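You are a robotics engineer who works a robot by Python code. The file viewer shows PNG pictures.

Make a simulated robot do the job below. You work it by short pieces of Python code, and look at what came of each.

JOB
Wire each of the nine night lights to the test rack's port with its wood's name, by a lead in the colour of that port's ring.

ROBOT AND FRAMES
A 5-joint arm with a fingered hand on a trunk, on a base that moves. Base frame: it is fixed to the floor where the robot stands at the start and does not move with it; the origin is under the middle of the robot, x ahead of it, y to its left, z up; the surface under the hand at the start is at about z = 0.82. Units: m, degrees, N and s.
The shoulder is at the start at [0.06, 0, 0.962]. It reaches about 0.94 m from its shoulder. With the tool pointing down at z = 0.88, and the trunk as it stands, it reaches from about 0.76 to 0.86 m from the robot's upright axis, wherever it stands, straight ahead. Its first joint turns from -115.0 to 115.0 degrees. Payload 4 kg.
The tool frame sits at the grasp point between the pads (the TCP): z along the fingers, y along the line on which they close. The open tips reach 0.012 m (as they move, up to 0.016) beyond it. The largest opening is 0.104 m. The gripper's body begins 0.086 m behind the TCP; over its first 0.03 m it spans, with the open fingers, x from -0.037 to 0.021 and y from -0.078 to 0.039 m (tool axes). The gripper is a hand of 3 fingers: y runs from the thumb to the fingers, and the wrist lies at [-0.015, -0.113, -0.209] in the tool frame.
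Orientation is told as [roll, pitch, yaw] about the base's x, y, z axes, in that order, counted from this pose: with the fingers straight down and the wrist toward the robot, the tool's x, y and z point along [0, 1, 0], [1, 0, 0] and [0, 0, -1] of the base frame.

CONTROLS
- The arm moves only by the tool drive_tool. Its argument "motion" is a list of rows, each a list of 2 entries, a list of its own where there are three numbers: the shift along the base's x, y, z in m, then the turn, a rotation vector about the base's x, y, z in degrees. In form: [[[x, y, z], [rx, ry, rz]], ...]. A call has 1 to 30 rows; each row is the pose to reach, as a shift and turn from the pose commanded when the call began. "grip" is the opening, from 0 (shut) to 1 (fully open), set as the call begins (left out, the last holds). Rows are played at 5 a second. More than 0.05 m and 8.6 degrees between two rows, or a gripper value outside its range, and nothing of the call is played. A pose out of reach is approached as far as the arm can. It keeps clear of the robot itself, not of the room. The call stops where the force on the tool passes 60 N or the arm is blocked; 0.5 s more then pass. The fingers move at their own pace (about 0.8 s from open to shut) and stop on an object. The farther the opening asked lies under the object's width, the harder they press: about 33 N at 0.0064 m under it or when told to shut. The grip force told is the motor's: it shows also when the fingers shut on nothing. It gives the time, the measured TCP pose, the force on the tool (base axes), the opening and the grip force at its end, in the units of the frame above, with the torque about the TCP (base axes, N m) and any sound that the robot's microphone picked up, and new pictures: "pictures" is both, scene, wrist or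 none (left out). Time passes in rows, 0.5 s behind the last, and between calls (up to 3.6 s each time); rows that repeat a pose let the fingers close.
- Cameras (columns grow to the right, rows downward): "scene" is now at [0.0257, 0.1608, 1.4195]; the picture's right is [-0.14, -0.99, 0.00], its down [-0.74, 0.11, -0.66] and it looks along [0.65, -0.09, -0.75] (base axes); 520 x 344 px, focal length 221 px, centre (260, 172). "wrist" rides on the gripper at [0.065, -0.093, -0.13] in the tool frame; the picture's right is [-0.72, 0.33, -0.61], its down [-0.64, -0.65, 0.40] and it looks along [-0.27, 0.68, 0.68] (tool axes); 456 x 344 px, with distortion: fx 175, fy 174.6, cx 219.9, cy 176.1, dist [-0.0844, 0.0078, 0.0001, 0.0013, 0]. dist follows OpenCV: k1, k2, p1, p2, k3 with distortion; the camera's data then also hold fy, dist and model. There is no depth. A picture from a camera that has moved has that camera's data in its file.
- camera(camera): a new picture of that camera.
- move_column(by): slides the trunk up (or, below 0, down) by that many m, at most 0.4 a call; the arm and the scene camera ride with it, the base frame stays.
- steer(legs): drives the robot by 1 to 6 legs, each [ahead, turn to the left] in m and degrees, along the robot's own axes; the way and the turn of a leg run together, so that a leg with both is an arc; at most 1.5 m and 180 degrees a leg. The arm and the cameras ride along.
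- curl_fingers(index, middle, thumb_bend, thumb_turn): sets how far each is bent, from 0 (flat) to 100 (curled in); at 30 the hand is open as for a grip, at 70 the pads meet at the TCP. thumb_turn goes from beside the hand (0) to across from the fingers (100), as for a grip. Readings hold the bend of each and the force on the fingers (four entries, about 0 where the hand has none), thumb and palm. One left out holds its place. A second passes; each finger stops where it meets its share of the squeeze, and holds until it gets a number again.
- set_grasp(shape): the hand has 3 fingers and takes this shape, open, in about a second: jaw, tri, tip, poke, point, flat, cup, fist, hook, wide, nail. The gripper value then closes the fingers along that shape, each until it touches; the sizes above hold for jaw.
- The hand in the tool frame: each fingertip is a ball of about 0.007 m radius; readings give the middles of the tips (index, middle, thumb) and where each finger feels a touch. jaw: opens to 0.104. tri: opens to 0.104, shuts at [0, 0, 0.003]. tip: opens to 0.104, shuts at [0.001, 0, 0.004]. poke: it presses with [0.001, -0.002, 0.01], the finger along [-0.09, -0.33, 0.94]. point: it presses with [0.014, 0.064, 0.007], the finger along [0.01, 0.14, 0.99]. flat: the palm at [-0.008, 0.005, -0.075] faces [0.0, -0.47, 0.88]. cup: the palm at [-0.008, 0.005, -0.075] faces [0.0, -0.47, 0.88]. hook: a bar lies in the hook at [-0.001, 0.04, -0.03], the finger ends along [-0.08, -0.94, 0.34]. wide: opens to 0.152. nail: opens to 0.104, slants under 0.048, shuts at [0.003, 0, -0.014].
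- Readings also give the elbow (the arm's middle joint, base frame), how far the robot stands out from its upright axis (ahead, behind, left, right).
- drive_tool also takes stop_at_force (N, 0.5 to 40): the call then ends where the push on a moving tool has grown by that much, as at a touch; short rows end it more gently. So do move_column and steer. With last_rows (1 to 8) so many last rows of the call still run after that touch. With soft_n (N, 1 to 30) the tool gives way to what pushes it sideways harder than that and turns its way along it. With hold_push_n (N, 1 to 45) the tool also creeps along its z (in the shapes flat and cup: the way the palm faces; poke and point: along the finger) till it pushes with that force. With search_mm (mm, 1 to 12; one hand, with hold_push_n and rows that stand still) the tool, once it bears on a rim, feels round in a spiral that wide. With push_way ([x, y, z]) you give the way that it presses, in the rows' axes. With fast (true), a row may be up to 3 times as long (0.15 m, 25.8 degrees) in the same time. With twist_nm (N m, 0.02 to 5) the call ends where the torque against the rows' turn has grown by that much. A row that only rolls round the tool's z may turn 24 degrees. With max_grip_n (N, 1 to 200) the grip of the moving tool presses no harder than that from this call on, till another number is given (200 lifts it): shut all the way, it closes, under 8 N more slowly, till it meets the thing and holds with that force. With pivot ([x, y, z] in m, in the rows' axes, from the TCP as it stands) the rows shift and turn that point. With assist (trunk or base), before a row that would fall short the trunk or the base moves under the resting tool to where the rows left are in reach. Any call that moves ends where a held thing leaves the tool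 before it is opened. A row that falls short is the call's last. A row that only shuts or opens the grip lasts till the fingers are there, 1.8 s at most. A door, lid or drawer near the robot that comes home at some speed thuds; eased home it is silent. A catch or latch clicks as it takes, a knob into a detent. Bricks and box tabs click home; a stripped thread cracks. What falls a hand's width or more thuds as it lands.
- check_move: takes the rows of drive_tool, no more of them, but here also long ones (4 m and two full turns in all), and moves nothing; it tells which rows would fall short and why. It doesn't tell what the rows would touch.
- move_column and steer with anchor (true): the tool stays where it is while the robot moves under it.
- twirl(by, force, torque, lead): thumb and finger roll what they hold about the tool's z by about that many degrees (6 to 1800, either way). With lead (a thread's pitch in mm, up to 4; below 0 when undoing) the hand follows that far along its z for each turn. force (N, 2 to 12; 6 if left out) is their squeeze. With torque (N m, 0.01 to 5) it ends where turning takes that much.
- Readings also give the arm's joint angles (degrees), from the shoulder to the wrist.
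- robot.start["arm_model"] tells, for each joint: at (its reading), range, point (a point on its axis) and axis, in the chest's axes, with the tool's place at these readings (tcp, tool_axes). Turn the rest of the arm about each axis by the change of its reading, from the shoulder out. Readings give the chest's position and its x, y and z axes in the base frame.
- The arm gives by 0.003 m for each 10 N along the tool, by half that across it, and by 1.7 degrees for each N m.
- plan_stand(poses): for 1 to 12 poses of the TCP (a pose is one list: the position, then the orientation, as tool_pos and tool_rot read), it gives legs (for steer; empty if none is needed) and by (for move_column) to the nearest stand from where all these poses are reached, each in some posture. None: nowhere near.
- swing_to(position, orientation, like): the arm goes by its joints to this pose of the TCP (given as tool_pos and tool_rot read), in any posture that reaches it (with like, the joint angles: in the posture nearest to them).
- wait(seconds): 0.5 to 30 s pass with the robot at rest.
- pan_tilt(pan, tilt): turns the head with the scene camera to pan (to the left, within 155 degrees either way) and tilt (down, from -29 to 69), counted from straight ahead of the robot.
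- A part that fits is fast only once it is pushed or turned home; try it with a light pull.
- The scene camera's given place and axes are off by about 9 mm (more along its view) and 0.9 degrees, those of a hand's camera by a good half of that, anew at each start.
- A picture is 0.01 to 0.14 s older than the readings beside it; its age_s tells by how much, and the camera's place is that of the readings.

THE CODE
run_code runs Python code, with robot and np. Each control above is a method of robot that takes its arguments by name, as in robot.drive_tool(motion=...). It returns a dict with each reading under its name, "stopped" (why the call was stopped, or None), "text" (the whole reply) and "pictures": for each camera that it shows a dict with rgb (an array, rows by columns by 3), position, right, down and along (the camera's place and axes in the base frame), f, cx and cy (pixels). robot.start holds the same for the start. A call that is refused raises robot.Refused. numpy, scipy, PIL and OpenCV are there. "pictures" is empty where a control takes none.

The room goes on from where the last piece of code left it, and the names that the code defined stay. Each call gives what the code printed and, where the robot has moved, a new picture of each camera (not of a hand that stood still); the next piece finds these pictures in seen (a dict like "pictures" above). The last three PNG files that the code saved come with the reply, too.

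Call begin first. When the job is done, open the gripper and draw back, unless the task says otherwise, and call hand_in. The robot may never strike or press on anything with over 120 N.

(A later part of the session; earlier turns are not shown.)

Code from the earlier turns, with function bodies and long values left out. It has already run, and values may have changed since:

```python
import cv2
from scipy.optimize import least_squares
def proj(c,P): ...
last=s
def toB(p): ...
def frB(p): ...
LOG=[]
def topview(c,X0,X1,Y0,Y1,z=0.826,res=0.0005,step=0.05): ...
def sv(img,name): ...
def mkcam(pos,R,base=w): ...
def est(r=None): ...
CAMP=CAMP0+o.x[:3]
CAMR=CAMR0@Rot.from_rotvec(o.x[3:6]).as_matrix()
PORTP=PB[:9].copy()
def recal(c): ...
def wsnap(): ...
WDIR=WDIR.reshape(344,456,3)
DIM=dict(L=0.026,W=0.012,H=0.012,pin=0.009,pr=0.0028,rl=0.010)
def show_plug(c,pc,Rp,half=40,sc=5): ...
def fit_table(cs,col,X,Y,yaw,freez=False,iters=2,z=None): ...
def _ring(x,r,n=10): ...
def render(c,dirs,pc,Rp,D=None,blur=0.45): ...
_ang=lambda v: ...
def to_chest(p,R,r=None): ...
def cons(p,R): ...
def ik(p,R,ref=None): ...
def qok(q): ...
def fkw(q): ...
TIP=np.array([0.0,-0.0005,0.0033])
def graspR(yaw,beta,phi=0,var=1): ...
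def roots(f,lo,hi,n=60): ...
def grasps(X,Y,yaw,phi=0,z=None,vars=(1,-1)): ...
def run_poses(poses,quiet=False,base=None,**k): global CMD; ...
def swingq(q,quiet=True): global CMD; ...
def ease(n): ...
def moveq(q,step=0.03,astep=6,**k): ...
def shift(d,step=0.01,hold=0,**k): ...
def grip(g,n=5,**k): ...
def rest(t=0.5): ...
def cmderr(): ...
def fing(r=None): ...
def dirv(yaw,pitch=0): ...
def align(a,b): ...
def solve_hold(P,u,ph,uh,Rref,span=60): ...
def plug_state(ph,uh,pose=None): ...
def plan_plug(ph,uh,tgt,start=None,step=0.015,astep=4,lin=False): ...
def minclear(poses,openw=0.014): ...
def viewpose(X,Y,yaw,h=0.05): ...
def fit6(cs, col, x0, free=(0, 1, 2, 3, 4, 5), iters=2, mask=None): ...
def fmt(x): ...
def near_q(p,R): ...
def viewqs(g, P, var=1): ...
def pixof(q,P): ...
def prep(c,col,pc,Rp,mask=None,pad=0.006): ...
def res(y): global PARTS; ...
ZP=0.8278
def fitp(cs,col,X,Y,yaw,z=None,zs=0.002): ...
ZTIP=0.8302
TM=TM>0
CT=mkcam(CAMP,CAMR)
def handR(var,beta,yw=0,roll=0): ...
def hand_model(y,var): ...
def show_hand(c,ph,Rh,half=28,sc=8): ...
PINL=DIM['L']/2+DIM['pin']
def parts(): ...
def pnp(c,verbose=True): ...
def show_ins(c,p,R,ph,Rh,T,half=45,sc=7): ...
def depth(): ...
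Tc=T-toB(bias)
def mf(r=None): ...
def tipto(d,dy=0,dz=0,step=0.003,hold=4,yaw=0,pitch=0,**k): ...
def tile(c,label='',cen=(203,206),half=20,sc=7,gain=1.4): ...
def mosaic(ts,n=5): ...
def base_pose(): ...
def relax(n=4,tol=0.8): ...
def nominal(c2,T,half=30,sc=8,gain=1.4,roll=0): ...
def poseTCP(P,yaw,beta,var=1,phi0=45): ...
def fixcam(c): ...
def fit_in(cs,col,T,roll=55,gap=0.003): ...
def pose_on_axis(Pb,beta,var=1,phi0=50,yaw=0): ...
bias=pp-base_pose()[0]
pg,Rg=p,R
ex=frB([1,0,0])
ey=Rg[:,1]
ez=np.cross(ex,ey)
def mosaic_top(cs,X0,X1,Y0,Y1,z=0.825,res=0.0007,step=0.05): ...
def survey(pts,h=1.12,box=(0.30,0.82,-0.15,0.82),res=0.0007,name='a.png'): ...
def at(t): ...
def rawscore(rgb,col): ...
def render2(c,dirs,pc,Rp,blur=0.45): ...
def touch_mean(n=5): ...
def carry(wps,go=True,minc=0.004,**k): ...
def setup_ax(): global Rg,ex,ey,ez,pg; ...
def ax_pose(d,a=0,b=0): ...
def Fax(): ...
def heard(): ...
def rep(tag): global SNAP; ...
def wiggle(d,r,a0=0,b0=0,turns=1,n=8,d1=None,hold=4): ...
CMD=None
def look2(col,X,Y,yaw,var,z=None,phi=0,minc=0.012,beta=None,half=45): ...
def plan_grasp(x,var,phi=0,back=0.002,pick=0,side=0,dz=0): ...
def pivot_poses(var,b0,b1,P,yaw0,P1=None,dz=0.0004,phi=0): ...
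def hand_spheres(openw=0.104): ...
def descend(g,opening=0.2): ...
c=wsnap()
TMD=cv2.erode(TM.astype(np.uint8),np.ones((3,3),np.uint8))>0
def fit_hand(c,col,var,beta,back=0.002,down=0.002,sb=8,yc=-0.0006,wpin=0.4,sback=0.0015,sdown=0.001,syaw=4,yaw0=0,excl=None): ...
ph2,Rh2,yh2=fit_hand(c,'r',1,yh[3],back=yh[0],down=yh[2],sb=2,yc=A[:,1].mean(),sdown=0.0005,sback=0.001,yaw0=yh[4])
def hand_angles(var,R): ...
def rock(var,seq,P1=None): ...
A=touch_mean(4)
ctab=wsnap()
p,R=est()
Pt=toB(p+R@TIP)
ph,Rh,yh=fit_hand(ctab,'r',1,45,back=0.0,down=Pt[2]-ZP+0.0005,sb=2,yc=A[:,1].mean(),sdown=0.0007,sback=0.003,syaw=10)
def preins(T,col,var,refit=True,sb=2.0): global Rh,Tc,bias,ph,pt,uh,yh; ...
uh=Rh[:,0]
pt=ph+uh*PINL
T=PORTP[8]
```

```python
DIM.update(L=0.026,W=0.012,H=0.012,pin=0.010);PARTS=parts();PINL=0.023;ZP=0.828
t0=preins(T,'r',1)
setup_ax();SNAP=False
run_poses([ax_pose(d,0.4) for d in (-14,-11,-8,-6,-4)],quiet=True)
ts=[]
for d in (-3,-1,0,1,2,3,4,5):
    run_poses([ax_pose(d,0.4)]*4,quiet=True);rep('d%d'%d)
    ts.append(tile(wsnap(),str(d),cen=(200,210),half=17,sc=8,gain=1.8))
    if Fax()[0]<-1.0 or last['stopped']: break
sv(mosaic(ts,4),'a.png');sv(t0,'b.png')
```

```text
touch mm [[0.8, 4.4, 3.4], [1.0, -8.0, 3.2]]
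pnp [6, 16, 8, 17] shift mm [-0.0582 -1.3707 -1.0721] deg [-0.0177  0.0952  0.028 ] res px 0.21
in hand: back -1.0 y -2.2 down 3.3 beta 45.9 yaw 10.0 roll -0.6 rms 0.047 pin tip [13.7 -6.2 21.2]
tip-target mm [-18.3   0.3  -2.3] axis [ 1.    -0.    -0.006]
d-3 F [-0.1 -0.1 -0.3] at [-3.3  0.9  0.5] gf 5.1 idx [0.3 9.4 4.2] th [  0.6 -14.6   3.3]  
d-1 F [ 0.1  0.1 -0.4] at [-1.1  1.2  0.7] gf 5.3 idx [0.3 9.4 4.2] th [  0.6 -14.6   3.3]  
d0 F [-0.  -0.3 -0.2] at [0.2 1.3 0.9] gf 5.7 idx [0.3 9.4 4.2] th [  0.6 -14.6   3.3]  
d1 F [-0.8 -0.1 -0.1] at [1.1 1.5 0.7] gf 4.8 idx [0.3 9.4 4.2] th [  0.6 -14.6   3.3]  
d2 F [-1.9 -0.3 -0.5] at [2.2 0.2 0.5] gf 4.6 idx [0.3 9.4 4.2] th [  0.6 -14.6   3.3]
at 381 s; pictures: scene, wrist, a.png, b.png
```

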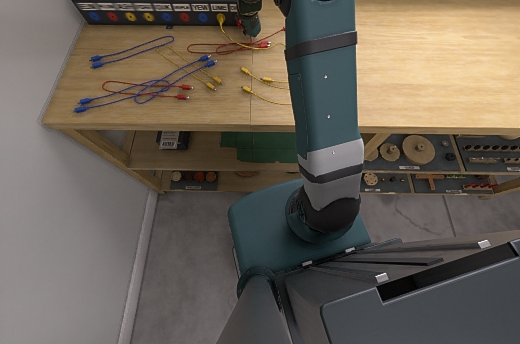

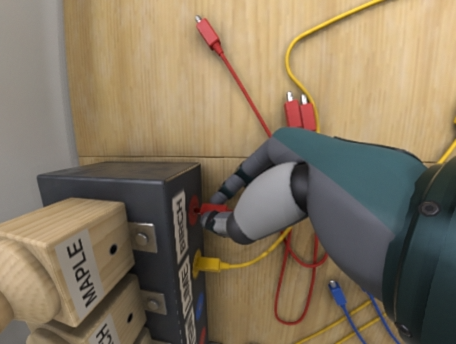

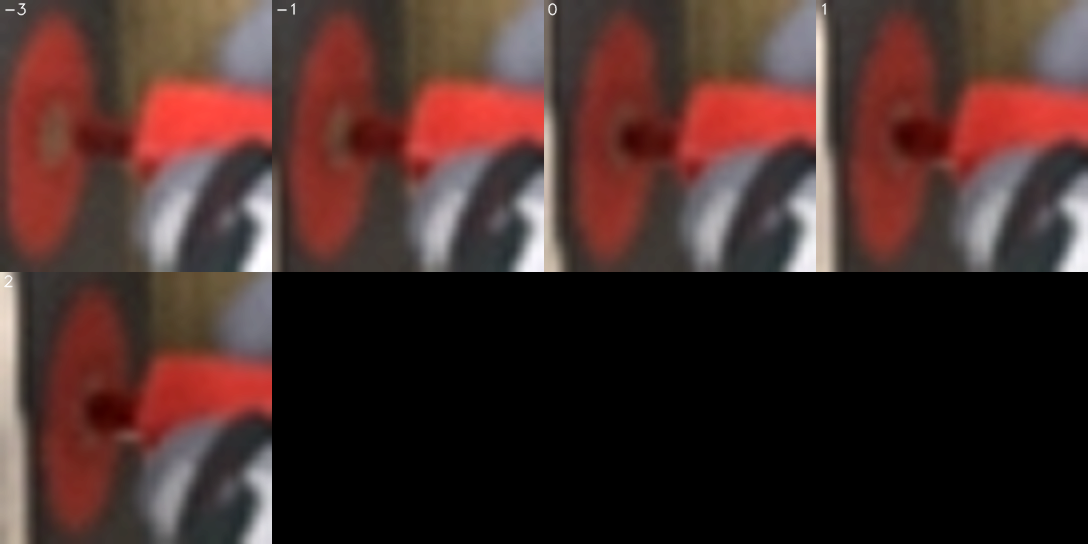

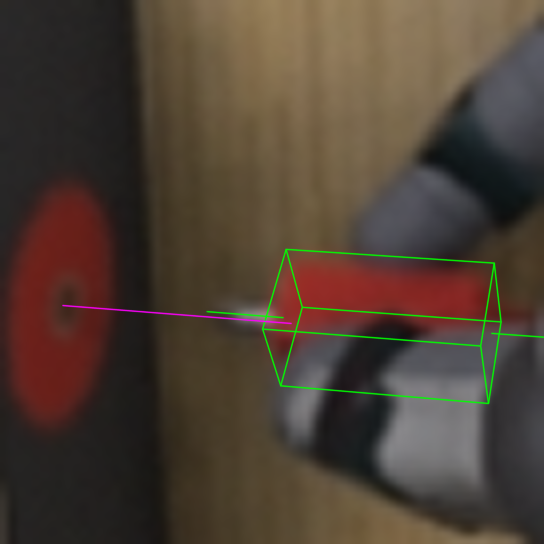

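```python
def rayaxes():
    v=Rg@(pt-CAMP);v-=ex*(v@ex);v/=np.linalg.norm(v);l=np.cross(ex,v)
    if l@ey<0: l=-l
    return np.array([v@ey,v@ez]),np.array([l@ey,l@ez])
cur_ab=np.array([0.4,0.0])
def peck(ab,d=1.8,dback=-1.5):
    global cur_ab
    run_poses([ax_pose(dback,*cur_ab),ax_pose(dback,*cur_ab),ax_pose(dback,*ab),ax_pose(dback,*ab),ax_pose((dback+d)/2,*ab)]+[ax_pose(d,*ab)]*2,quiet=True)
    cur_ab=np.array(ab,float)
    run_poses([ax_pose(d,*ab)]*5,quiet=True);return Fax()
er,el=rayaxes();print(er,el,toB(er[0]*ey+er[1]*ez))
ts=[]
for r_,l_ in ((1.3,0),(-1.3,0),(2.6,0),(-2.6,0)):
    F=peck(np.array([0.4,0])+er*r_+el*l_);rep('peck %.1f %.1f'%(r_,l_))
    ts.append(tile(wsnap(),str(r_),cen=(200,210),half=17,sc=8,gain=1.8))
    if F[0]>-0.5 or last['stopped']: break
sv(mosaic(ts,4),'a.png')
```

```text
[0.5792 0.8152] [ 0.8152 -0.5792] [ 0.      0.4239 -0.9057]
peck 1.3 0.0 F [-1.9 -0.1 -0.7] at [1.5 1.  1.1] gf 4.8 idx [0.3 9.4 4.2] th [  0.4 -14.    3.8]  
peck -1.3 0.0 F [-1.2  0.2 -0.1] at [1.8 0.2 0.1] gf 4.8 idx [0.3 9.4 4.2] th [  1.7 -13.2   3.7]  
peck 2.6 0.0 F [-1.6 -0.5 -0.6] at [1.8 2.2 2.6] gf 5.1 idx [0.3 9.4 4.2] th [  0.9 -14.3   1.8]  
peck -2.6 0.0 F [-1.1  0.8 -0. ] at [ 2.3 -0.7 -0.9] gf 5.1 idx [0.3 9.4 4.2] th [  0.9 -14.1   2.5]
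at 393 s; pictures: scene, wrist, a.png
```

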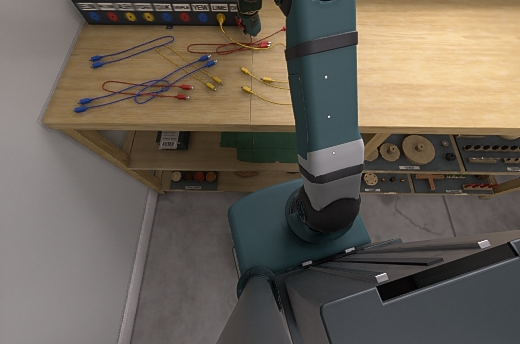

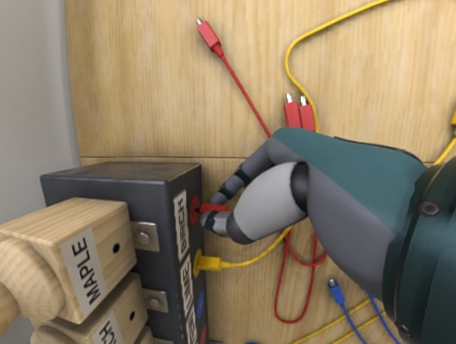

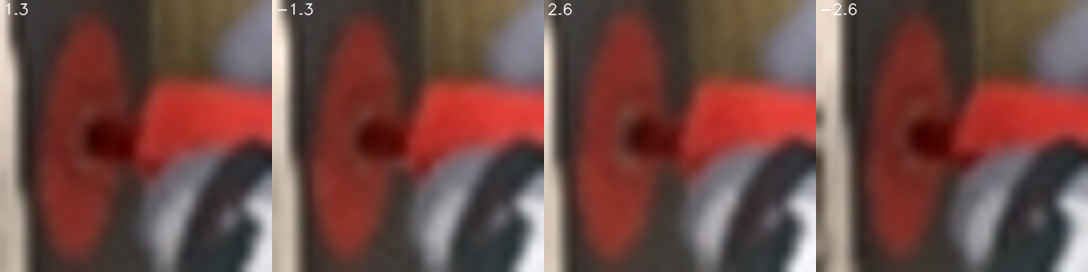

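```python
ab=np.array([0.4,0])+er*-1.0
ts=[]
for d,mg in ((2.5,14),(3.5,14),(4.5,14),(5.5,18),(6.5,18),(7.5,22)):
    run_poses([ax_pose(d-0.5,*ab)],quiet=True,max_grip_n=mg)
    wiggle(d-0.5,0.8,*ab,d1=d);rep('d%.1f'%d)
    ts.append(tile(wsnap(),str(d),cen=(203,210),half=19,sc=6,gain=1.8))
    t=np.array(last['fingertips'])
    if Fax()[0]<-7 or last['stopped'] or abs(t[2,0]-t[0,0])>0.004: break
sv(mosaic(ts,6),'a.png')
```

```text
d2.5 F [-1.4 -0.5 -0.7] at [ 2.6  0.3 -0.1] gf 5.9 idx [0.3 9.4 4.2] th [  0.1 -13.1   3.3]  
d3.5 F [-2.  -0.5 -0.5] at [3.3 0.3 0.1] gf 6.3 idx [0.3 9.4 4.2] th [ -0.2 -13.4   2.4]  
d4.5 F [-2.2 -0.1 -0.6] at [ 5.  -1.1  0.3] gf 13.5 idx [0.3 9.4 4.2] th [  0.8 -11.6   2.4]  
d5.5 F [-3.1  0.  -0.2] at [ 5.4 -0.4 -0. ] gf 18.0 idx [1.8 9.2 4.1] th [  0.8 -11.6   2.4]  
d6.5 F [-6.  -0.7 -0.4] at [ 5.  -0.1  0.1] gf 18.2 idx [1.8 9.2 4.1] th [  2.5 -11.3   1.5]  
d7.5 F [-5.5 -1.6 -0.9] at [ 6.  -0.2  0.4] gf 21.8 idx [0.6 7.4 4. ] th [  0.4 -12.3   2. ]
at 413 s; pictures: scene, wrist, a.png
```

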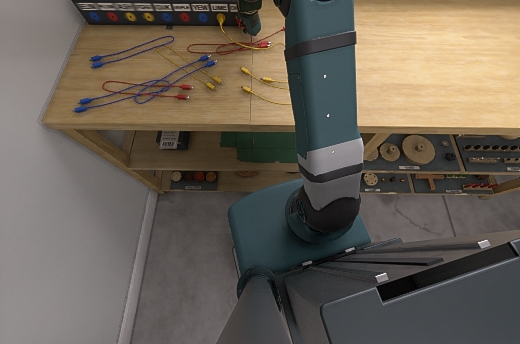

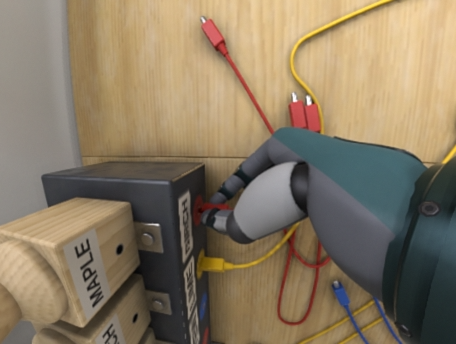

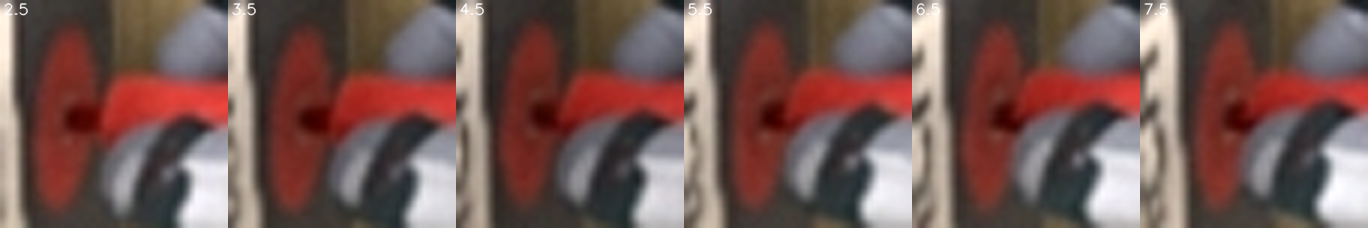

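```python
ts=[]
for d,mg in ((8.5,26),(9.5,30),(10.5,30),(11.5,30),(12.5,30),(13.5,30)):
    run_poses([ax_pose(d-1,*ab)],quiet=True,max_grip_n=mg)
    wiggle(d-1,1.4,*ab,d1=d,turns=2);rep('d%.1f'%d)
    ts.append(tile(wsnap(),str(d),cen=(203,210),half=19,sc=6,gain=1.8))
    t=np.array(last['fingertips'])
    if SNAP or Fax()[0]<-13 or last['stopped'] or abs(t[2,0]-t[0,0])>0.005: break
sv(mosaic(ts,6),'a.png');fing()
```

```text
d8.5 F [-5.3 -0.3 -1.3] at [ 6.9 -1.  -0. ] gf 26.4 idx [0.6 7.4 4. ] th [  0.4 -12.3   2. ]  
d9.5 F [-7.4 -0.5 -1.2] at [7.1 0.3 0.4] gf 29.5 idx [0.6 7.4 4. ] th [  0.2 -12.    2.1]  
d10.5 F [-8.  -0.1 -0.8] at [ 8.   0.  -0.1] gf 29.8 idx [0.6 7.4 4. ] th [  0.2 -12.    2.1]  
d11.5 F [-11.   -0.2  -0.9] at [ 8.8 -0.  -0. ] gf 30.0 idx [0.6 7.4 4. ] th [  0.2 -12.    2.1]  
d12.5 F [-11.6  -0.9   0.4] at [ 9.6 -0.6 -1. ] gf 30.1 idx [0.6 7.4 4. ] th [  0.2 -12.    2.1]  
d13.5 F [-11.3   0.1  -0.5] at [10.8  0.7 -0.2] gf 30.0 idx [0.6 7.4 4. ] th [  0.2 -12.    2.1]  
  w 0.0062 gf 30.0 ff [29.6, 0.1, 0.1, 0.0, 28.8, 0.1] tips [0.0006, 0.0074, 0.004] [0.0002, -0.012, 0.0021] touch [[0.0013, 0.0042, 0.0037], None, [0.0011, -0.0067, 0.0018]] F [-11.6   0.3   0.1]
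at 441 s; pictures: scene, wrist, a.png
```

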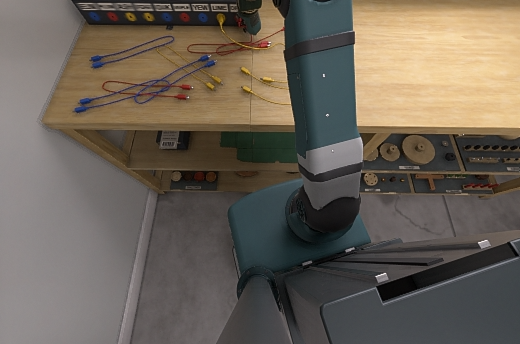

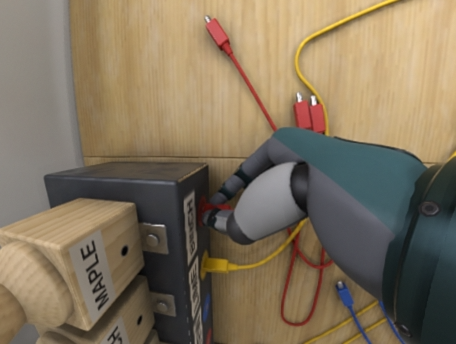

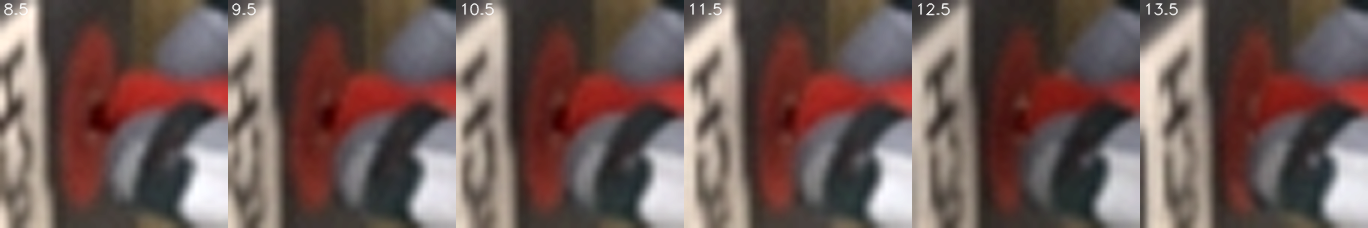

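```python
ts=[]
for d,mg in ((14.5,33),(15.5,33),(16.3,33)):
    run_poses([ax_pose(d-1,*ab)],quiet=True,max_grip_n=mg)
    wiggle(d-1,1.6,*ab,d1=d,turns=2);rep('d%.1f'%d)
    ts.append(tile(wsnap(),str(d),cen=(203,210),half=19,sc=6,gain=1.8))
    t=np.array(last['fingertips'])
    if SNAP or Fax()[0]<-15 or last['stopped'] or abs(t[2,0]-t[0,0])>0.005: break
sv(mosaic(ts,3),'a.png');fing()
```

```text
d14.5 F [-11.4   0.1  -0.3] at [11.5  0.1  0.4] gf 33.6 idx [0.6 7.4 4. ] th [  0.5 -11.5   1.8]  
d15.5 F [-10.6   0.5  -0.6] at [12.8 -0.5 -0.4] gf 32.9 idx [0.6 7.4 4. ] th [  0.5 -11.5   1.8] heard: snap 
  w 0.0058 gf 32.9 ff [31.6, 0.1, 0.0, 0.0, 31.1, 0.0] tips [0.0006, 0.0074, 0.004] [0.0005, -0.0115, 0.0018] touch [[0.0011, 0.0048, 0.0032], None, [0.0005, -0.0072, 0.0019]] F [-11.1  -0.5  -0.1]
at 450 s; pictures: scene, wrist, a.png
```

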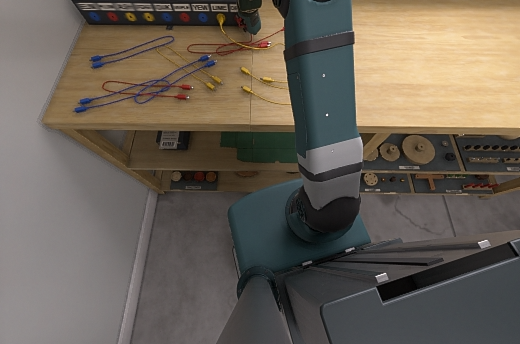

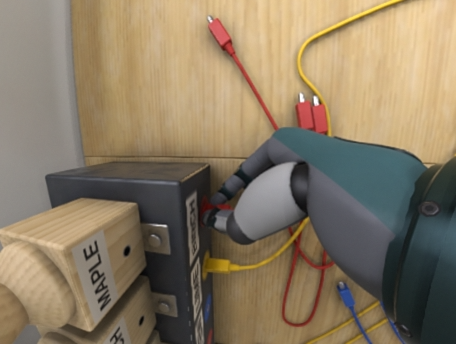

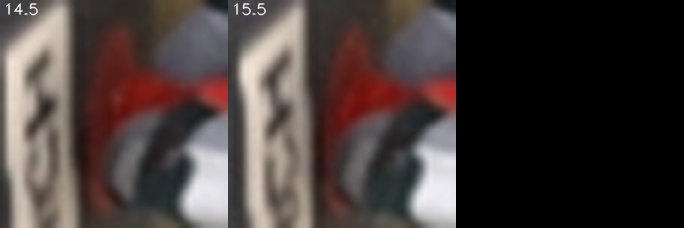

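```python
def finish(d,ab,T,col,var=1):
    run_poses([ax_pose(d+0.8,*ab)]*4,quiet=True);rep('home')
    dd=d+0.8
    for i in range(8):
        F=Fax()[0]
        if F>2.0: break
        dd-=np.clip((3.2-F)*0.28,0.5,3);run_poses([ax_pose(dd,*ab)]*4,quiet=True)
    rep('pull %.1f'%dd)
    dd+=max(0.5,Fax()[0]*0.35)+0.5;run_poses([ax_pose(dd,*ab)]*4,quiet=True);rep('neutral')
    grip(0.2,n=5,quiet=True);fing()
    p,R=base_pose();run_poses([(p-R[:,2]*k,R) for k in (0.004,0.01,0.017,0.025)],stop_at_force=4,quiet=True)
    p,R=est();global CMD
    CMD=None;moveq(ik(p+frB([-0.022,0,0.025]),R),quiet=True);rest()
    c=wsnap();i1,i2,cc=nominal(c,T,roll=50*var,half=24,sc=7)
    try: fit_in([fixcam(c)],col,T,roll=50*var,gap=0)
    except Exception as e: print('fit failed',e)
    return np.hstack([i1,i2])
sv(finish(15.5,ab,T,'r'),'a.png')
sc_=survey([(0.60,0.12),(0.56,0.36)],h=1.10,box=(0.34,0.80,-0.08,0.62),res=0.0006,name='b.png')
```

```text
home F [-12.3   0.1  -0.2] at [12.9 -0.  -0.7] gf 33.1 idx [0.6 7.4 4. ] th [  0.5 -11.5   1.8]  
pull 8.2 F [2.3 1.8 0.8] at [10.3  0.1  0.2] gf 33.4 idx [0.6 7.4 4. ] th [  2.  -12.2   2.6]  
neutral F [-0.2  1.5 -0.1] at [10.5  0.4  0.3] gf 26.2 idx [0.6 7.4 4. ] th [  0.9 -14.1   1.5]  
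  w 0.0223 gf 0.1 ff [0.0, 0.0, 0.0, 0.2, 0.7, 0.1] tips [0.0002, 0.0173, 0.0041] [-0.0003, -0.0217, 0.0027] touch [None, None, [0.0029, -0.0254, 0.0117]] F [-1.4 -1.8  0.3] 
seated: gap 0.7 mm  dY -0.2 dZ 0.5 yaw 0.1 pitch 2.0 roll 61.4 rms 0.081
at 467 s; pictures: scene, wrist, a.png, b.png
```

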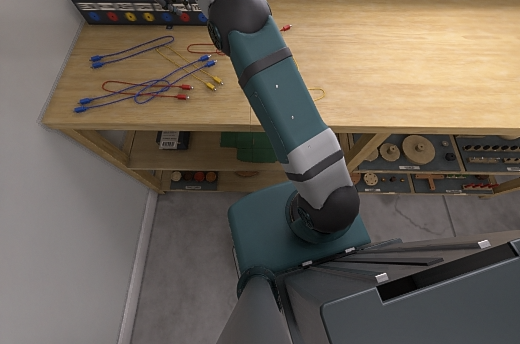

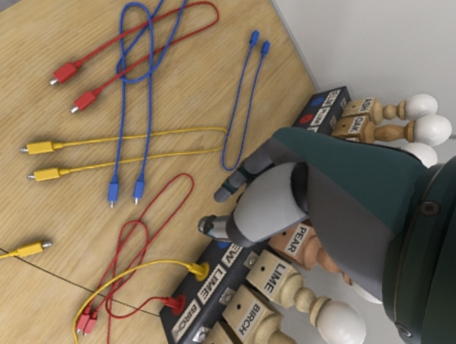

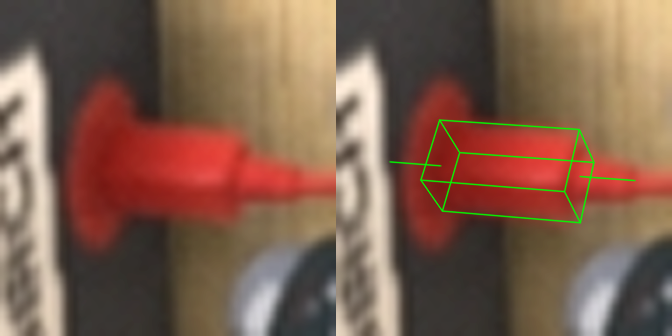

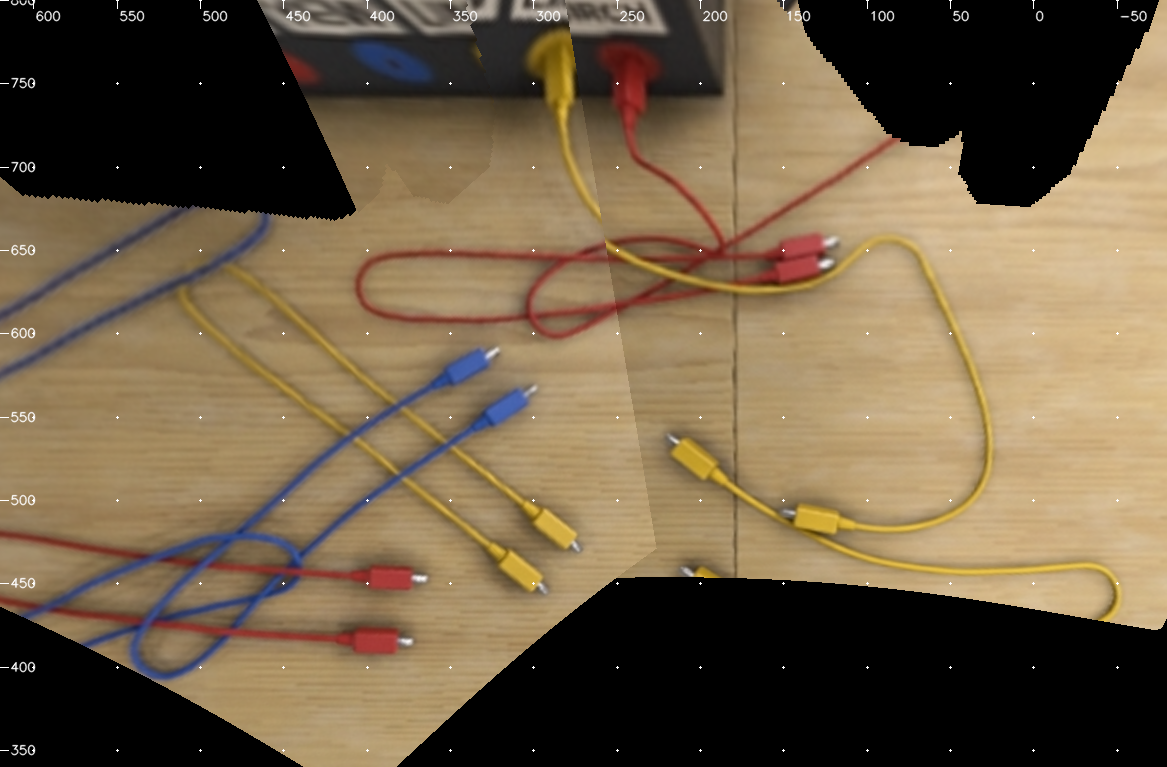

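```python
def pick(x,col,var,back=0.004,bt=50,P1=None,phi=0,side=0,opening=0.2,lift=0.035,dz=0,pre=None):
    global ph,Rh,uh,pt,yh,G
    g=G=plan_grasp(x,var,back=back,phi=phi,side=side,dz=dz)
    z=descend(g,opening)
    if z>ZTIP+0.0025+dz: print('STOPPED HIGH');return tile(wsnap(),cen=(208,208),half=40,sc=6,gain=1.2)
    grip(0.0,n=7,max_grip_n=5,quiet=True);fing()
    t0=tile(wsnap(),cen=(210,208),half=24,sc=7,gain=1.2)
    be=g['beta']
    if abs(bt-be)>4 and phi==0:
        p,R=base_pose();run_poses([(p+[0,0,0.0006],R)],quiet=True)
        if pre is not None: rock(var,[be],P1=frB([pre[0],pre[1],(p+R@TIP)[2]+0.0006]))
        rock(var,[bt],P1=None if P1 is None else frB([P1[0],P1[1],(p+R@TIP)[2]+0.0006]));be=bt-5*np.sign(bt-be)
    grip(0.0,n=4,max_grip_n=12,quiet=True)
    t1=tile(wsnap(),cen=(210,208),half=24,sc=7,gain=1.2)
    shift([0,0,lift],step=0.007,quiet=True);A=touch_mean(4);fing();c=wsnap()
    ph,Rh,yh=fit_hand(c,col,var,be,back=back-0.001,down=0.002,sb=6 if be!=g['beta'] else 2,yc=A[:,1].mean(),sdown=0.001,sback=0.002,syaw=2.5)
    uh=Rh[:,0];pt=ph+uh*PINL;print('plug',plug_state(pt,uh))
    return np.hstack([t0,t1,show_hand(c,ph,Rh,24,7)])
x,cs=look2('b',0.579,0.340,-60,-1)
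sv(pick(x,'b',-1),'b.png')
```

```text
0.5790 0.3399 0.8264 yaw -59.6 pitch 2.7 roll 3.2 rms 0.095
grasp beta -0.3 [-14.2  29.9  98.9  14.2   0.4] {'table': 0.002, 'left': 0.419, 'back': 0.29, 'rack': 0.123, 'lamps': 0.156, 'sill': 0.34}
tips at [0.5768 0.3434 0.8282] target 0.577 0.3433
  w 0.0185 gf 0.1 ff [1.5, 0.0, 0.0, 0.0, 0.0, 0.1] tips [0.0002, 0.0173, 0.0041] [0.0008, -0.0183, 0.003] touch [[0.003, 0.019, 0.0132], None, None] F [0.7 0.1 1.2] 
  w 0.0072 gf 5.0 ff [6.5, 0.1, 0.0, 0.0, 4.8, 0.1] tips [0.002, 0.0098, 0.0038] [-0.0005, -0.012, 0.0033] touch [[0.0006, 0.0078, 0.0061], None, [0.001, -0.0059, 0.0034]] F [ 0.3 -0.5  0.7] 
yaw -9.8 {'table': -0.0, 'left': 0.397, 'back': 0.291, 'rack': 0.124, 'lamps': 0.159, 'sill': 0.347} [-18.2  27.4 117.2 -23.7 -63.2]
  w 0.0067 gf 5.3 ff [4.4, 0.0, 0.0, 0.0, 4.4, 0.0] tips [0.002, 0.0098, 0.0038] [0.0004, -0.0113, 0.0027] touch [[0.0011, 0.0064, 0.0036], None, [-0.0001, -0.006, 0.0027]] F [ 0.5 -0.4  1.8] 
touch mm [[1.8, 6.3, 4.0], [1.4, -6.1, 3.0]]
  w 0.0058 gf 12.3 ff [10.9, 0.1, 0.1, 0.0, 10.7, 0.0] tips [0.0029, 0.0087, 0.0037] [0.0023, -0.0112, 0.003] touch [[0.0023, 0.0067, 0.0044], None, [0.002, -0.0062, 0.0028]] F [-0.2  0.6  0. ] 
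in hand: back 4.8 y 0.1 down 0.4 beta 38.6 yaw 0.5 roll -0.9 rms 0.089 pin tip [-20.5   0.4  20.9]
plug [ 0.6034  0.3396  0.8681 -9.2576 11.4054]
at 486 s; pictures: scene, wrist, a.png, b.png
```

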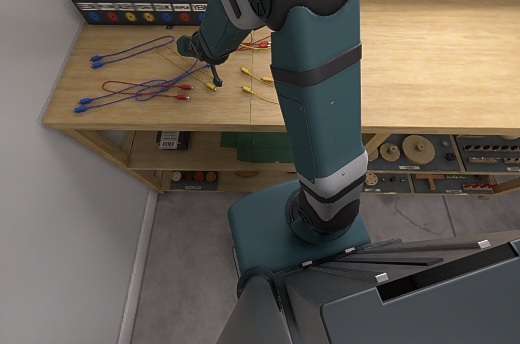

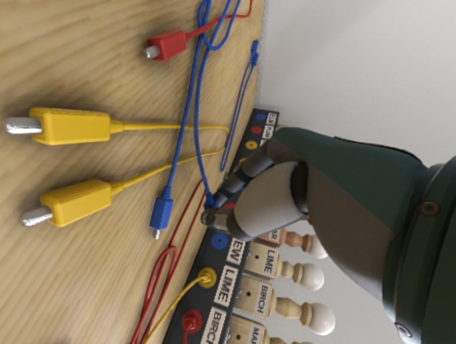

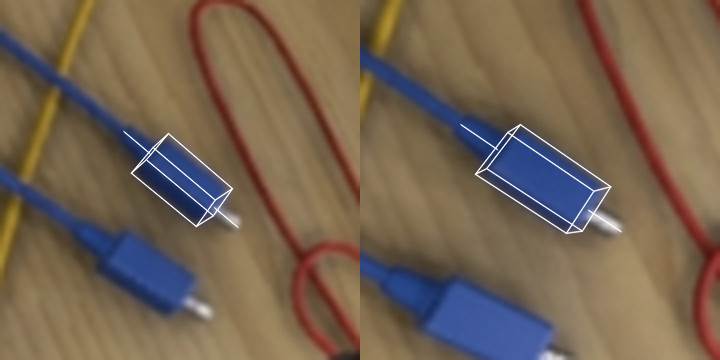

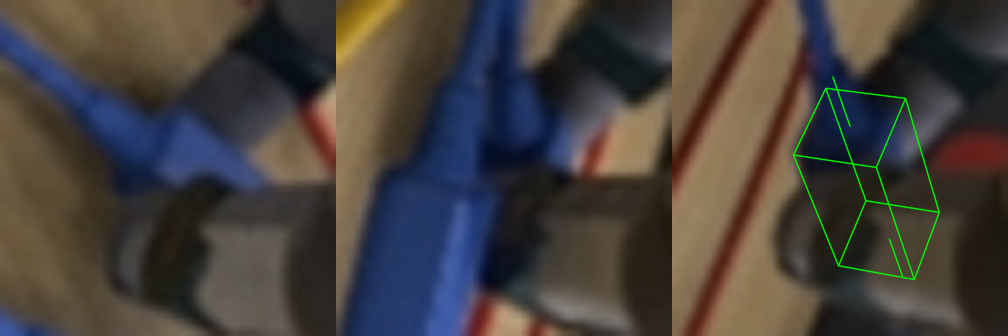

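```python
def approach(a0=0.3,b0=0.0,var=1,thr=-1.0):
    global SNAP,cur_ab,ab
    setup_ax();SNAP=False;ab=cur_ab=np.array([a0,b0])
    run_poses([ax_pose(d,*ab) for d in (-14,-11,-8,-6,-4)],quiet=True,stop_at_force=3)
    ts=[]
    for d in (-3,-1.5,0,1,2,3,4,5):
        run_poses([ax_pose(d,*ab)]*5,quiet=True);rep('d%.1f'%d)
        ts.append(tile(wsnap(),str(d),cen=(202,208) if var==1 else (211,205),half=19,sc=5,gain=1.8))
        if Fax()[0]<thr or last['stopped']: break
    return d,mosaic(ts,8)
T=PORTP[6]
carry([[0.64,0.35,0.872,-3,3],[T[0]-0.05,T[1],0.86,0,0],[T[0]-0.02,T[1],T[2],0,0]])
fing();t0=preins(T,'b',-1,sb=4)
d,im=approach(var=-1);sv(t0,'a.png');sv(im,'b.png')
```

```text
12 rows; end q [-14.3  44.7  70.4  29.  -78.8] {'table': 0.02, 'left': 0.37, 'back': 0.208, 'rack': 0.041, 'lamps': 0.084, 'sill': 0.295}
t 489.3 pos [0.7674, 0.1475, 0.8551] rot [-38.8, 23.3, 72.8] F [-0.5, 0.5, 0.3] w 0.0058 gf 11.9 q [-14.3  44.6  70.7  28.7 -78.8] stopped None
  w 0.0058 gf 11.9 ff [10.8, 0.1, 0.1, 0.1, 10.8, 0.1] tips [0.0029, 0.0087, 0.0037] [0.0023, -0.0112, 0.003] touch [[0.0018, 0.0058, 0.0045], None, [0.0024, -0.0056, 0.0031]] F [-0.6  0.3  0.3] 
touch mm [[2.1, 5.9, 4.1], [2.1, -6.0, 3.0]]
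few features [(15, array([277.6446, 284.3771]))]
in hand: back 5.0 y -0.2 down 1.0 beta 40.2 yaw -0.3 roll -1.1 rms 0.072 pin tip [-19.7  -0.3  22.1]
tip-target mm [-20.   -1.2  -2. ] axis [ 0.999 -0.025 -0.021]
d-3.0 F [ 0.  -0.   0.1] at [-2.9 -0.1 -0.3] gf 12.1 idx [2.9 8.7 3.7] th [  2.3 -11.2   3. ]  
d-1.5 F [ 0.1  0.3 -0.1] at [-2.5  0.4 -0.3] gf 12.4 idx [2.9 8.7 3.7] th [  2.3 -11.2   3. ]  
d0.0 F [-0.1  0.4  0.4] at [-0.2  0.8 -1.4] gf 12.3 idx [2.9 8.7 3.7] th [  2.3 -11.2   3. ]  
d1.0 F [-0.1  0.2 -0.2] at [ 0.7  0.7 -0.7] gf 11.6 idx [2.9 8.7 3.7] th [  2.3 -11.2   3. ]  
d2.0 F [ 0.2  0.2 -0.3] at [ 1.5  0.9 -0.8] gf 11.9 idx [2.9 8.7 3.7] th [  2.3 -11.2   3. ]  
d3.0 F [-1.6  0.6  0.1] at [ 2.2  0.4 -1. ] gf 12.1 idx [2.9 8.7 3.7] th [  2.3 -11.2   3. ]
at 499 s; pictures: scene, wrist, a.png, b.png
```

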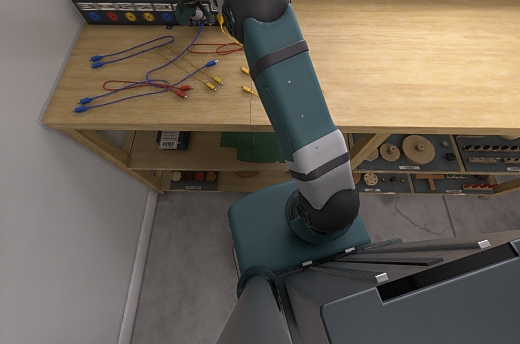

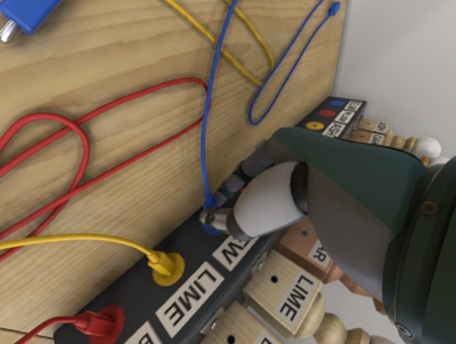

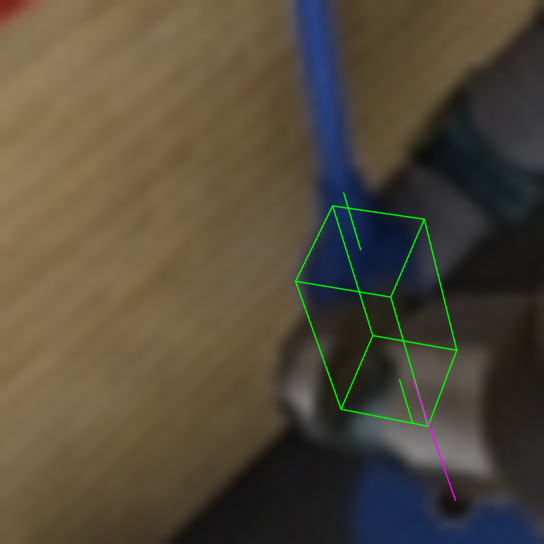

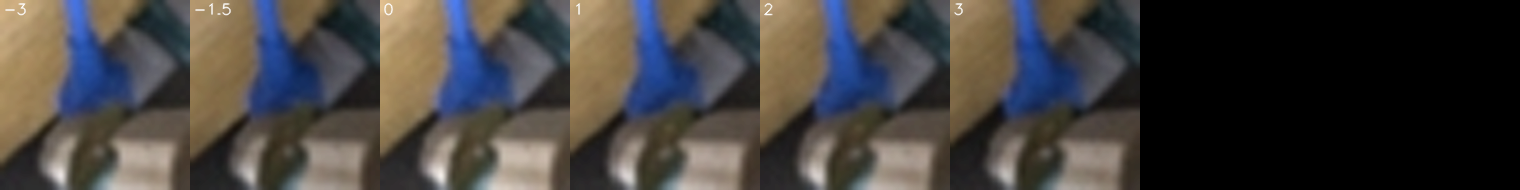

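```python
def pecks(offs,d,dback):
    out=[]
    for o in offs:
        F=peck(ab+np.array(o),d=d,dback=dback);rep('peck %s'%(o,));out.append(F)
        if last['stopped']: break
    return np.array(out)
Fs=pecks([(1.6,0),(-1.6,0),(0,1.6),(0,-1.6)],3.3,0.0)
```

```text
peck (1.6, 0) F [-1.9 -0.1 -0.1] at [ 3.5  1.8 -0.1] gf 11.6 idx [2.6 7.8 4.1] th [  0.7 -11.2   2.9]  
peck (-1.6, 0) F [-3.9  0.8 -0.2] at [ 2.5 -2.   0.2] gf 11.7 idx [2.  8.8 3.9] th [  1.7 -11.4   3. ]  
peck (0, 1.6) F [-2.   0.9 -0.6] at [2.6 1.1 1.4] gf 12.6 idx [2.  8.8 3.9] th [  0.9 -11.    2.9]  
peck (0, -1.6) F [-1.7  0.7  0.2] at [ 3.1 -0.1 -2.4] gf 11.9 idx [2.  8.8 3.9] th [  0.9 -11.    2.9]
at 510 s; pictures: scene, wrist
```

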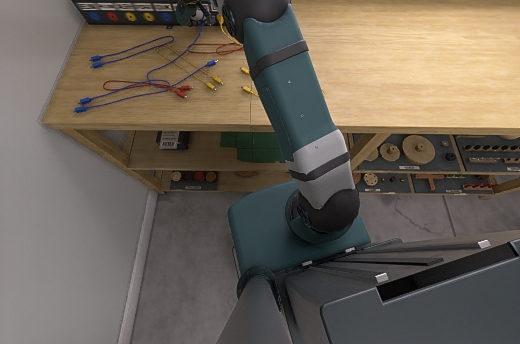

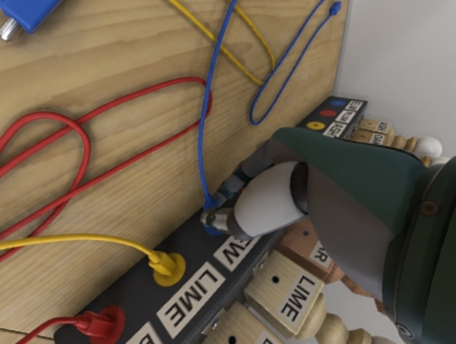

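```python
def push(d0,ab,dstart,var=1,dmax=18,fmax=14):
    # d0: depth reading at which the tip passes the face
    ts=[];d=dstart
    while d<d0+dmax:
        d+=1;k=d-d0
        mg=13 if k<4.6 else 18 if k<6.6 else 24 if k<8.6 else 31
        run_poses([ax_pose(d-1,*ab)],quiet=True,max_grip_n=mg)
        wiggle(d-1,0.8 if k<6.6 else 1.5,*ab,d1=d,turns=1 if k<6.6 else 2);rep('d%.1f'%d)
        ts.append(tile(wsnap(),'%.1f'%d,cen=(203,209) if var==1 else (211,207),half=19,sc=4,gain=1.8))
        t=np.array(last['fingertips']);F=Fax()
        if SNAP or last['stopped'] or abs(t[2,0]-t[0,0])>0.005 or F[0]<-(5.5 if k<4.6 else fmax): break
    return d,mosaic(ts,9)
ab=np.array([1.4,-0.6]);peck(ab,d=3.0,dback=0)
d,im=push(1.0,ab,3.0,var=-1);sv(im,'a.png')
```

```text
d4.0 F [-0.8  0.8  0.1] at [ 3.5  1.3 -0.4] gf 13.0 idx [2.9 9.  4.1] th [  1.7 -10.6   2.9]  
d5.0 F [-2.2  0.3  0.6] at [ 3.7  2.4 -1.5] gf 13.0 idx [2.9 9.  4.1] th [  1.7 -10.6   2.9]  
d6.0 F [-3.3 -0.5  0.1] at [ 5.2  0.6 -0.9] gf 17.8 idx [3.5 8.7 3.9] th [ 1.9 -9.8  3.4]  
d7.0 F [-3.   0.4  0.6] at [ 6.5  1.3 -0.5] gf 18.5 idx [3.5 8.7 3.9] th [  2.5 -10.2   1.7]  
d8.0 F [-6.1  0.4 -0.3] at [8.  1.9 0.2] gf 24.5 idx [0.9 9.2 4.1] th [  0.4 -10.3   2.5]  
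d9.0 F [-6.5 -0.7 -0.2] at [ 8.8  2.3 -0.9] gf 23.8 idx [1.3 8.3 3.9] th [  0.4 -10.3   2.5]  
d10.0 F [-6.1  0.2 -0.6] at [ 9.   1.2 -0.1] gf 31.4 idx [1.3 8.3 3.9] th [  0.8 -10.5   2.7]  
d11.0 F [-5.9  0.7 -0.1] at [11.1  1.6  0.2] gf 31.0 idx [1.3 8.3 3.9] th [  2.  -10.    2.7]  
d12.0 F [-6.5  0.5 -0.6] at [11.3  2.5  0.6] gf 30.7 idx [1.3 8.3 3.9] th [  0.6 -10.1   3.4]  
d13.0 F [-6.2 -0.1 -0.1] at [11.9  1.1 -0.3] gf 31.3 idx [1.3 8.3 3.9] th [  0.6 -10.1   3.4] heard: snap
at 553 s; pictures: scene, wrist, a.png
```

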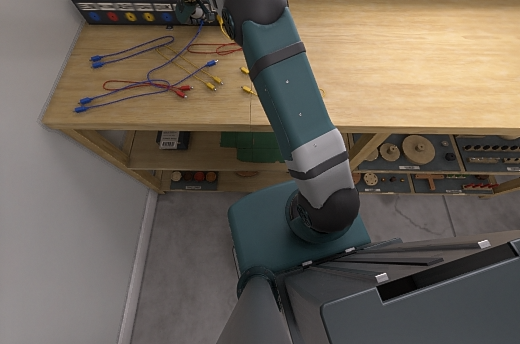

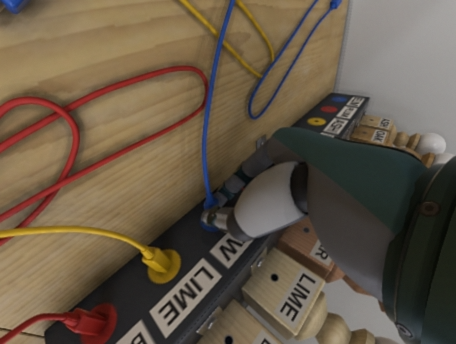

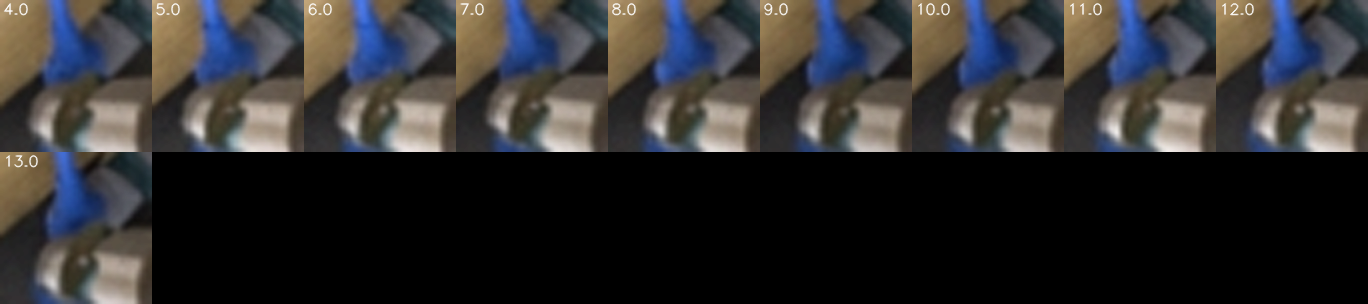

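```python
sv(finish(d+0.7,ab,T,'b',var=-1),'a.png')
shift([-0.03,0,0.06],step=0.02,quiet=True)
sc_=survey([(0.56,0.42),(0.60,0.17)],h=1.10,box=(0.34,0.80,-0.02,0.72),res=0.0006,name='b.png')
```

```text
home F [-7.5  0.2 -0. ] at [12.3  1.4 -0. ] gf 31.1 idx [1.3 8.3 3.9] th [  0.6 -10.1   3.4]  
pull 9.3 F [ 2.6  0.1 -0.3] at [10.8  1.5 -0.9] gf 31.2 idx [1.3 8.3 3.9] th [  0.4 -10.6   1.6]  
neutral F [ 0.9 -0.6  0.2] at [11.2  0.9 -1.1] gf 31.5 idx [1.3 8.3 3.9] th [  0.4 -10.6   1.6]  
  w 0.0214 gf 0.0 ff [0.0, 0.0, 0.0, 0.1, 0.1, 0.1] tips [0.0004, 0.0175, 0.0038] [-0.0007, -0.0193, 0.0035] touch None F [ 0.1  1.  -0.6] 
seated: gap 1.7 mm  dY -0.1 dZ -0.8 yaw -0.4 pitch -2.9 roll -31.2 rms 0.139
at 569 s; pictures: scene, wrist, a.png, b.png
```

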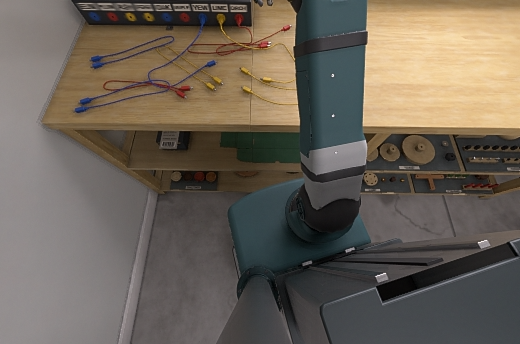

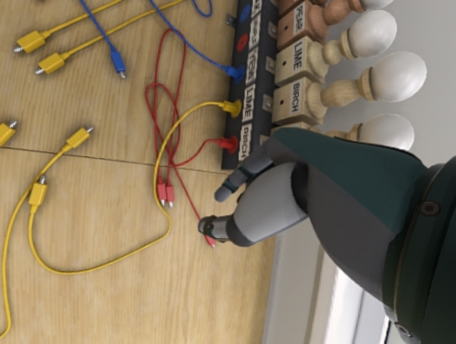

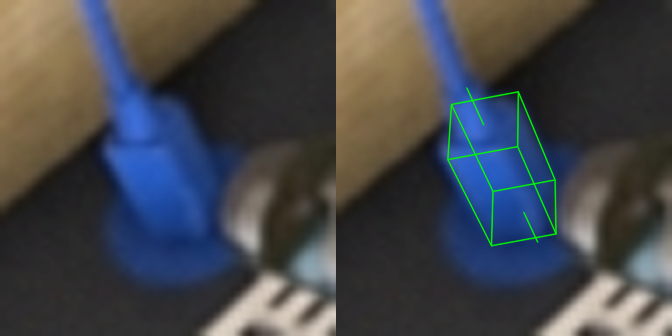

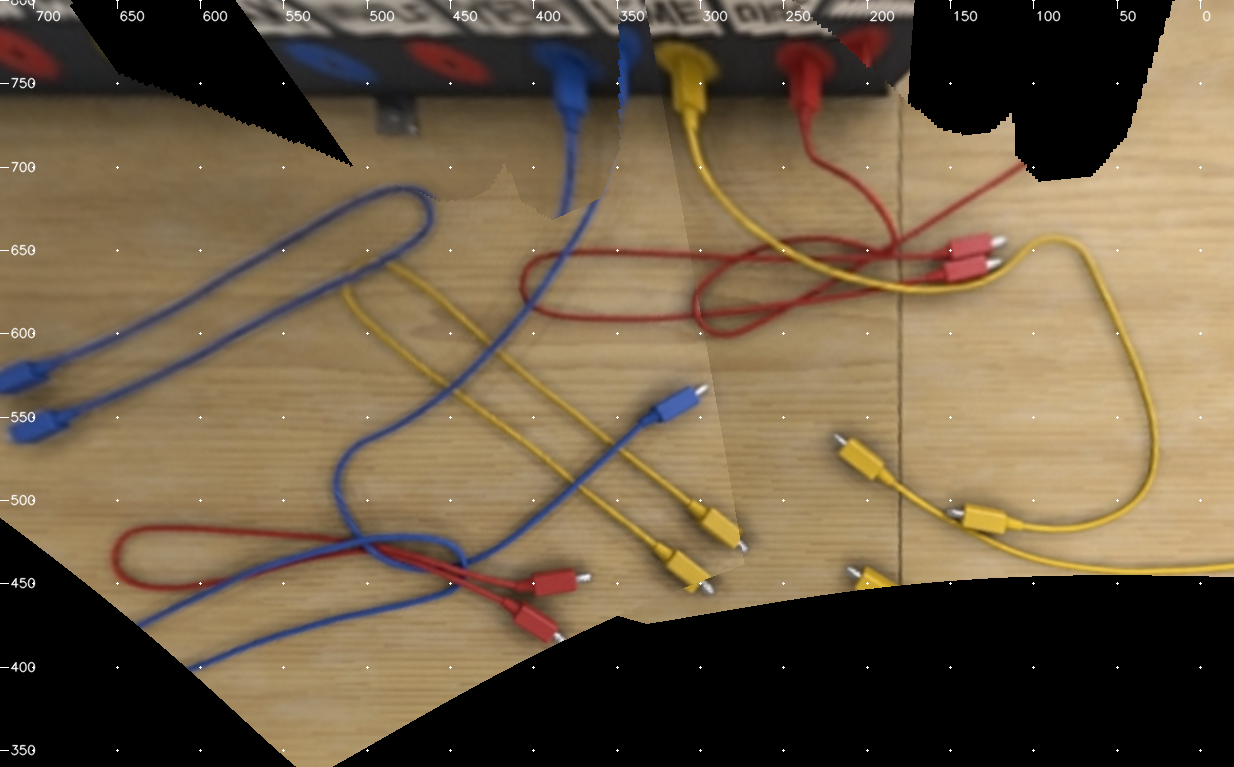

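```python
x,cs=look2('r',0.652,0.137,-83,-1)
sv(np.hstack([topview(c,0.58,0.72,0.08,0.24,z=0.826,res=0.00025,step=0.02) for c in cs]),'b.png')
```

```text
0.6431 0.1404 0.8305 yaw -99.2 pitch -12.2 roll -23.8 rms 0.439
at 573 s; pictures: scene, wrist, a.png, b.png
```

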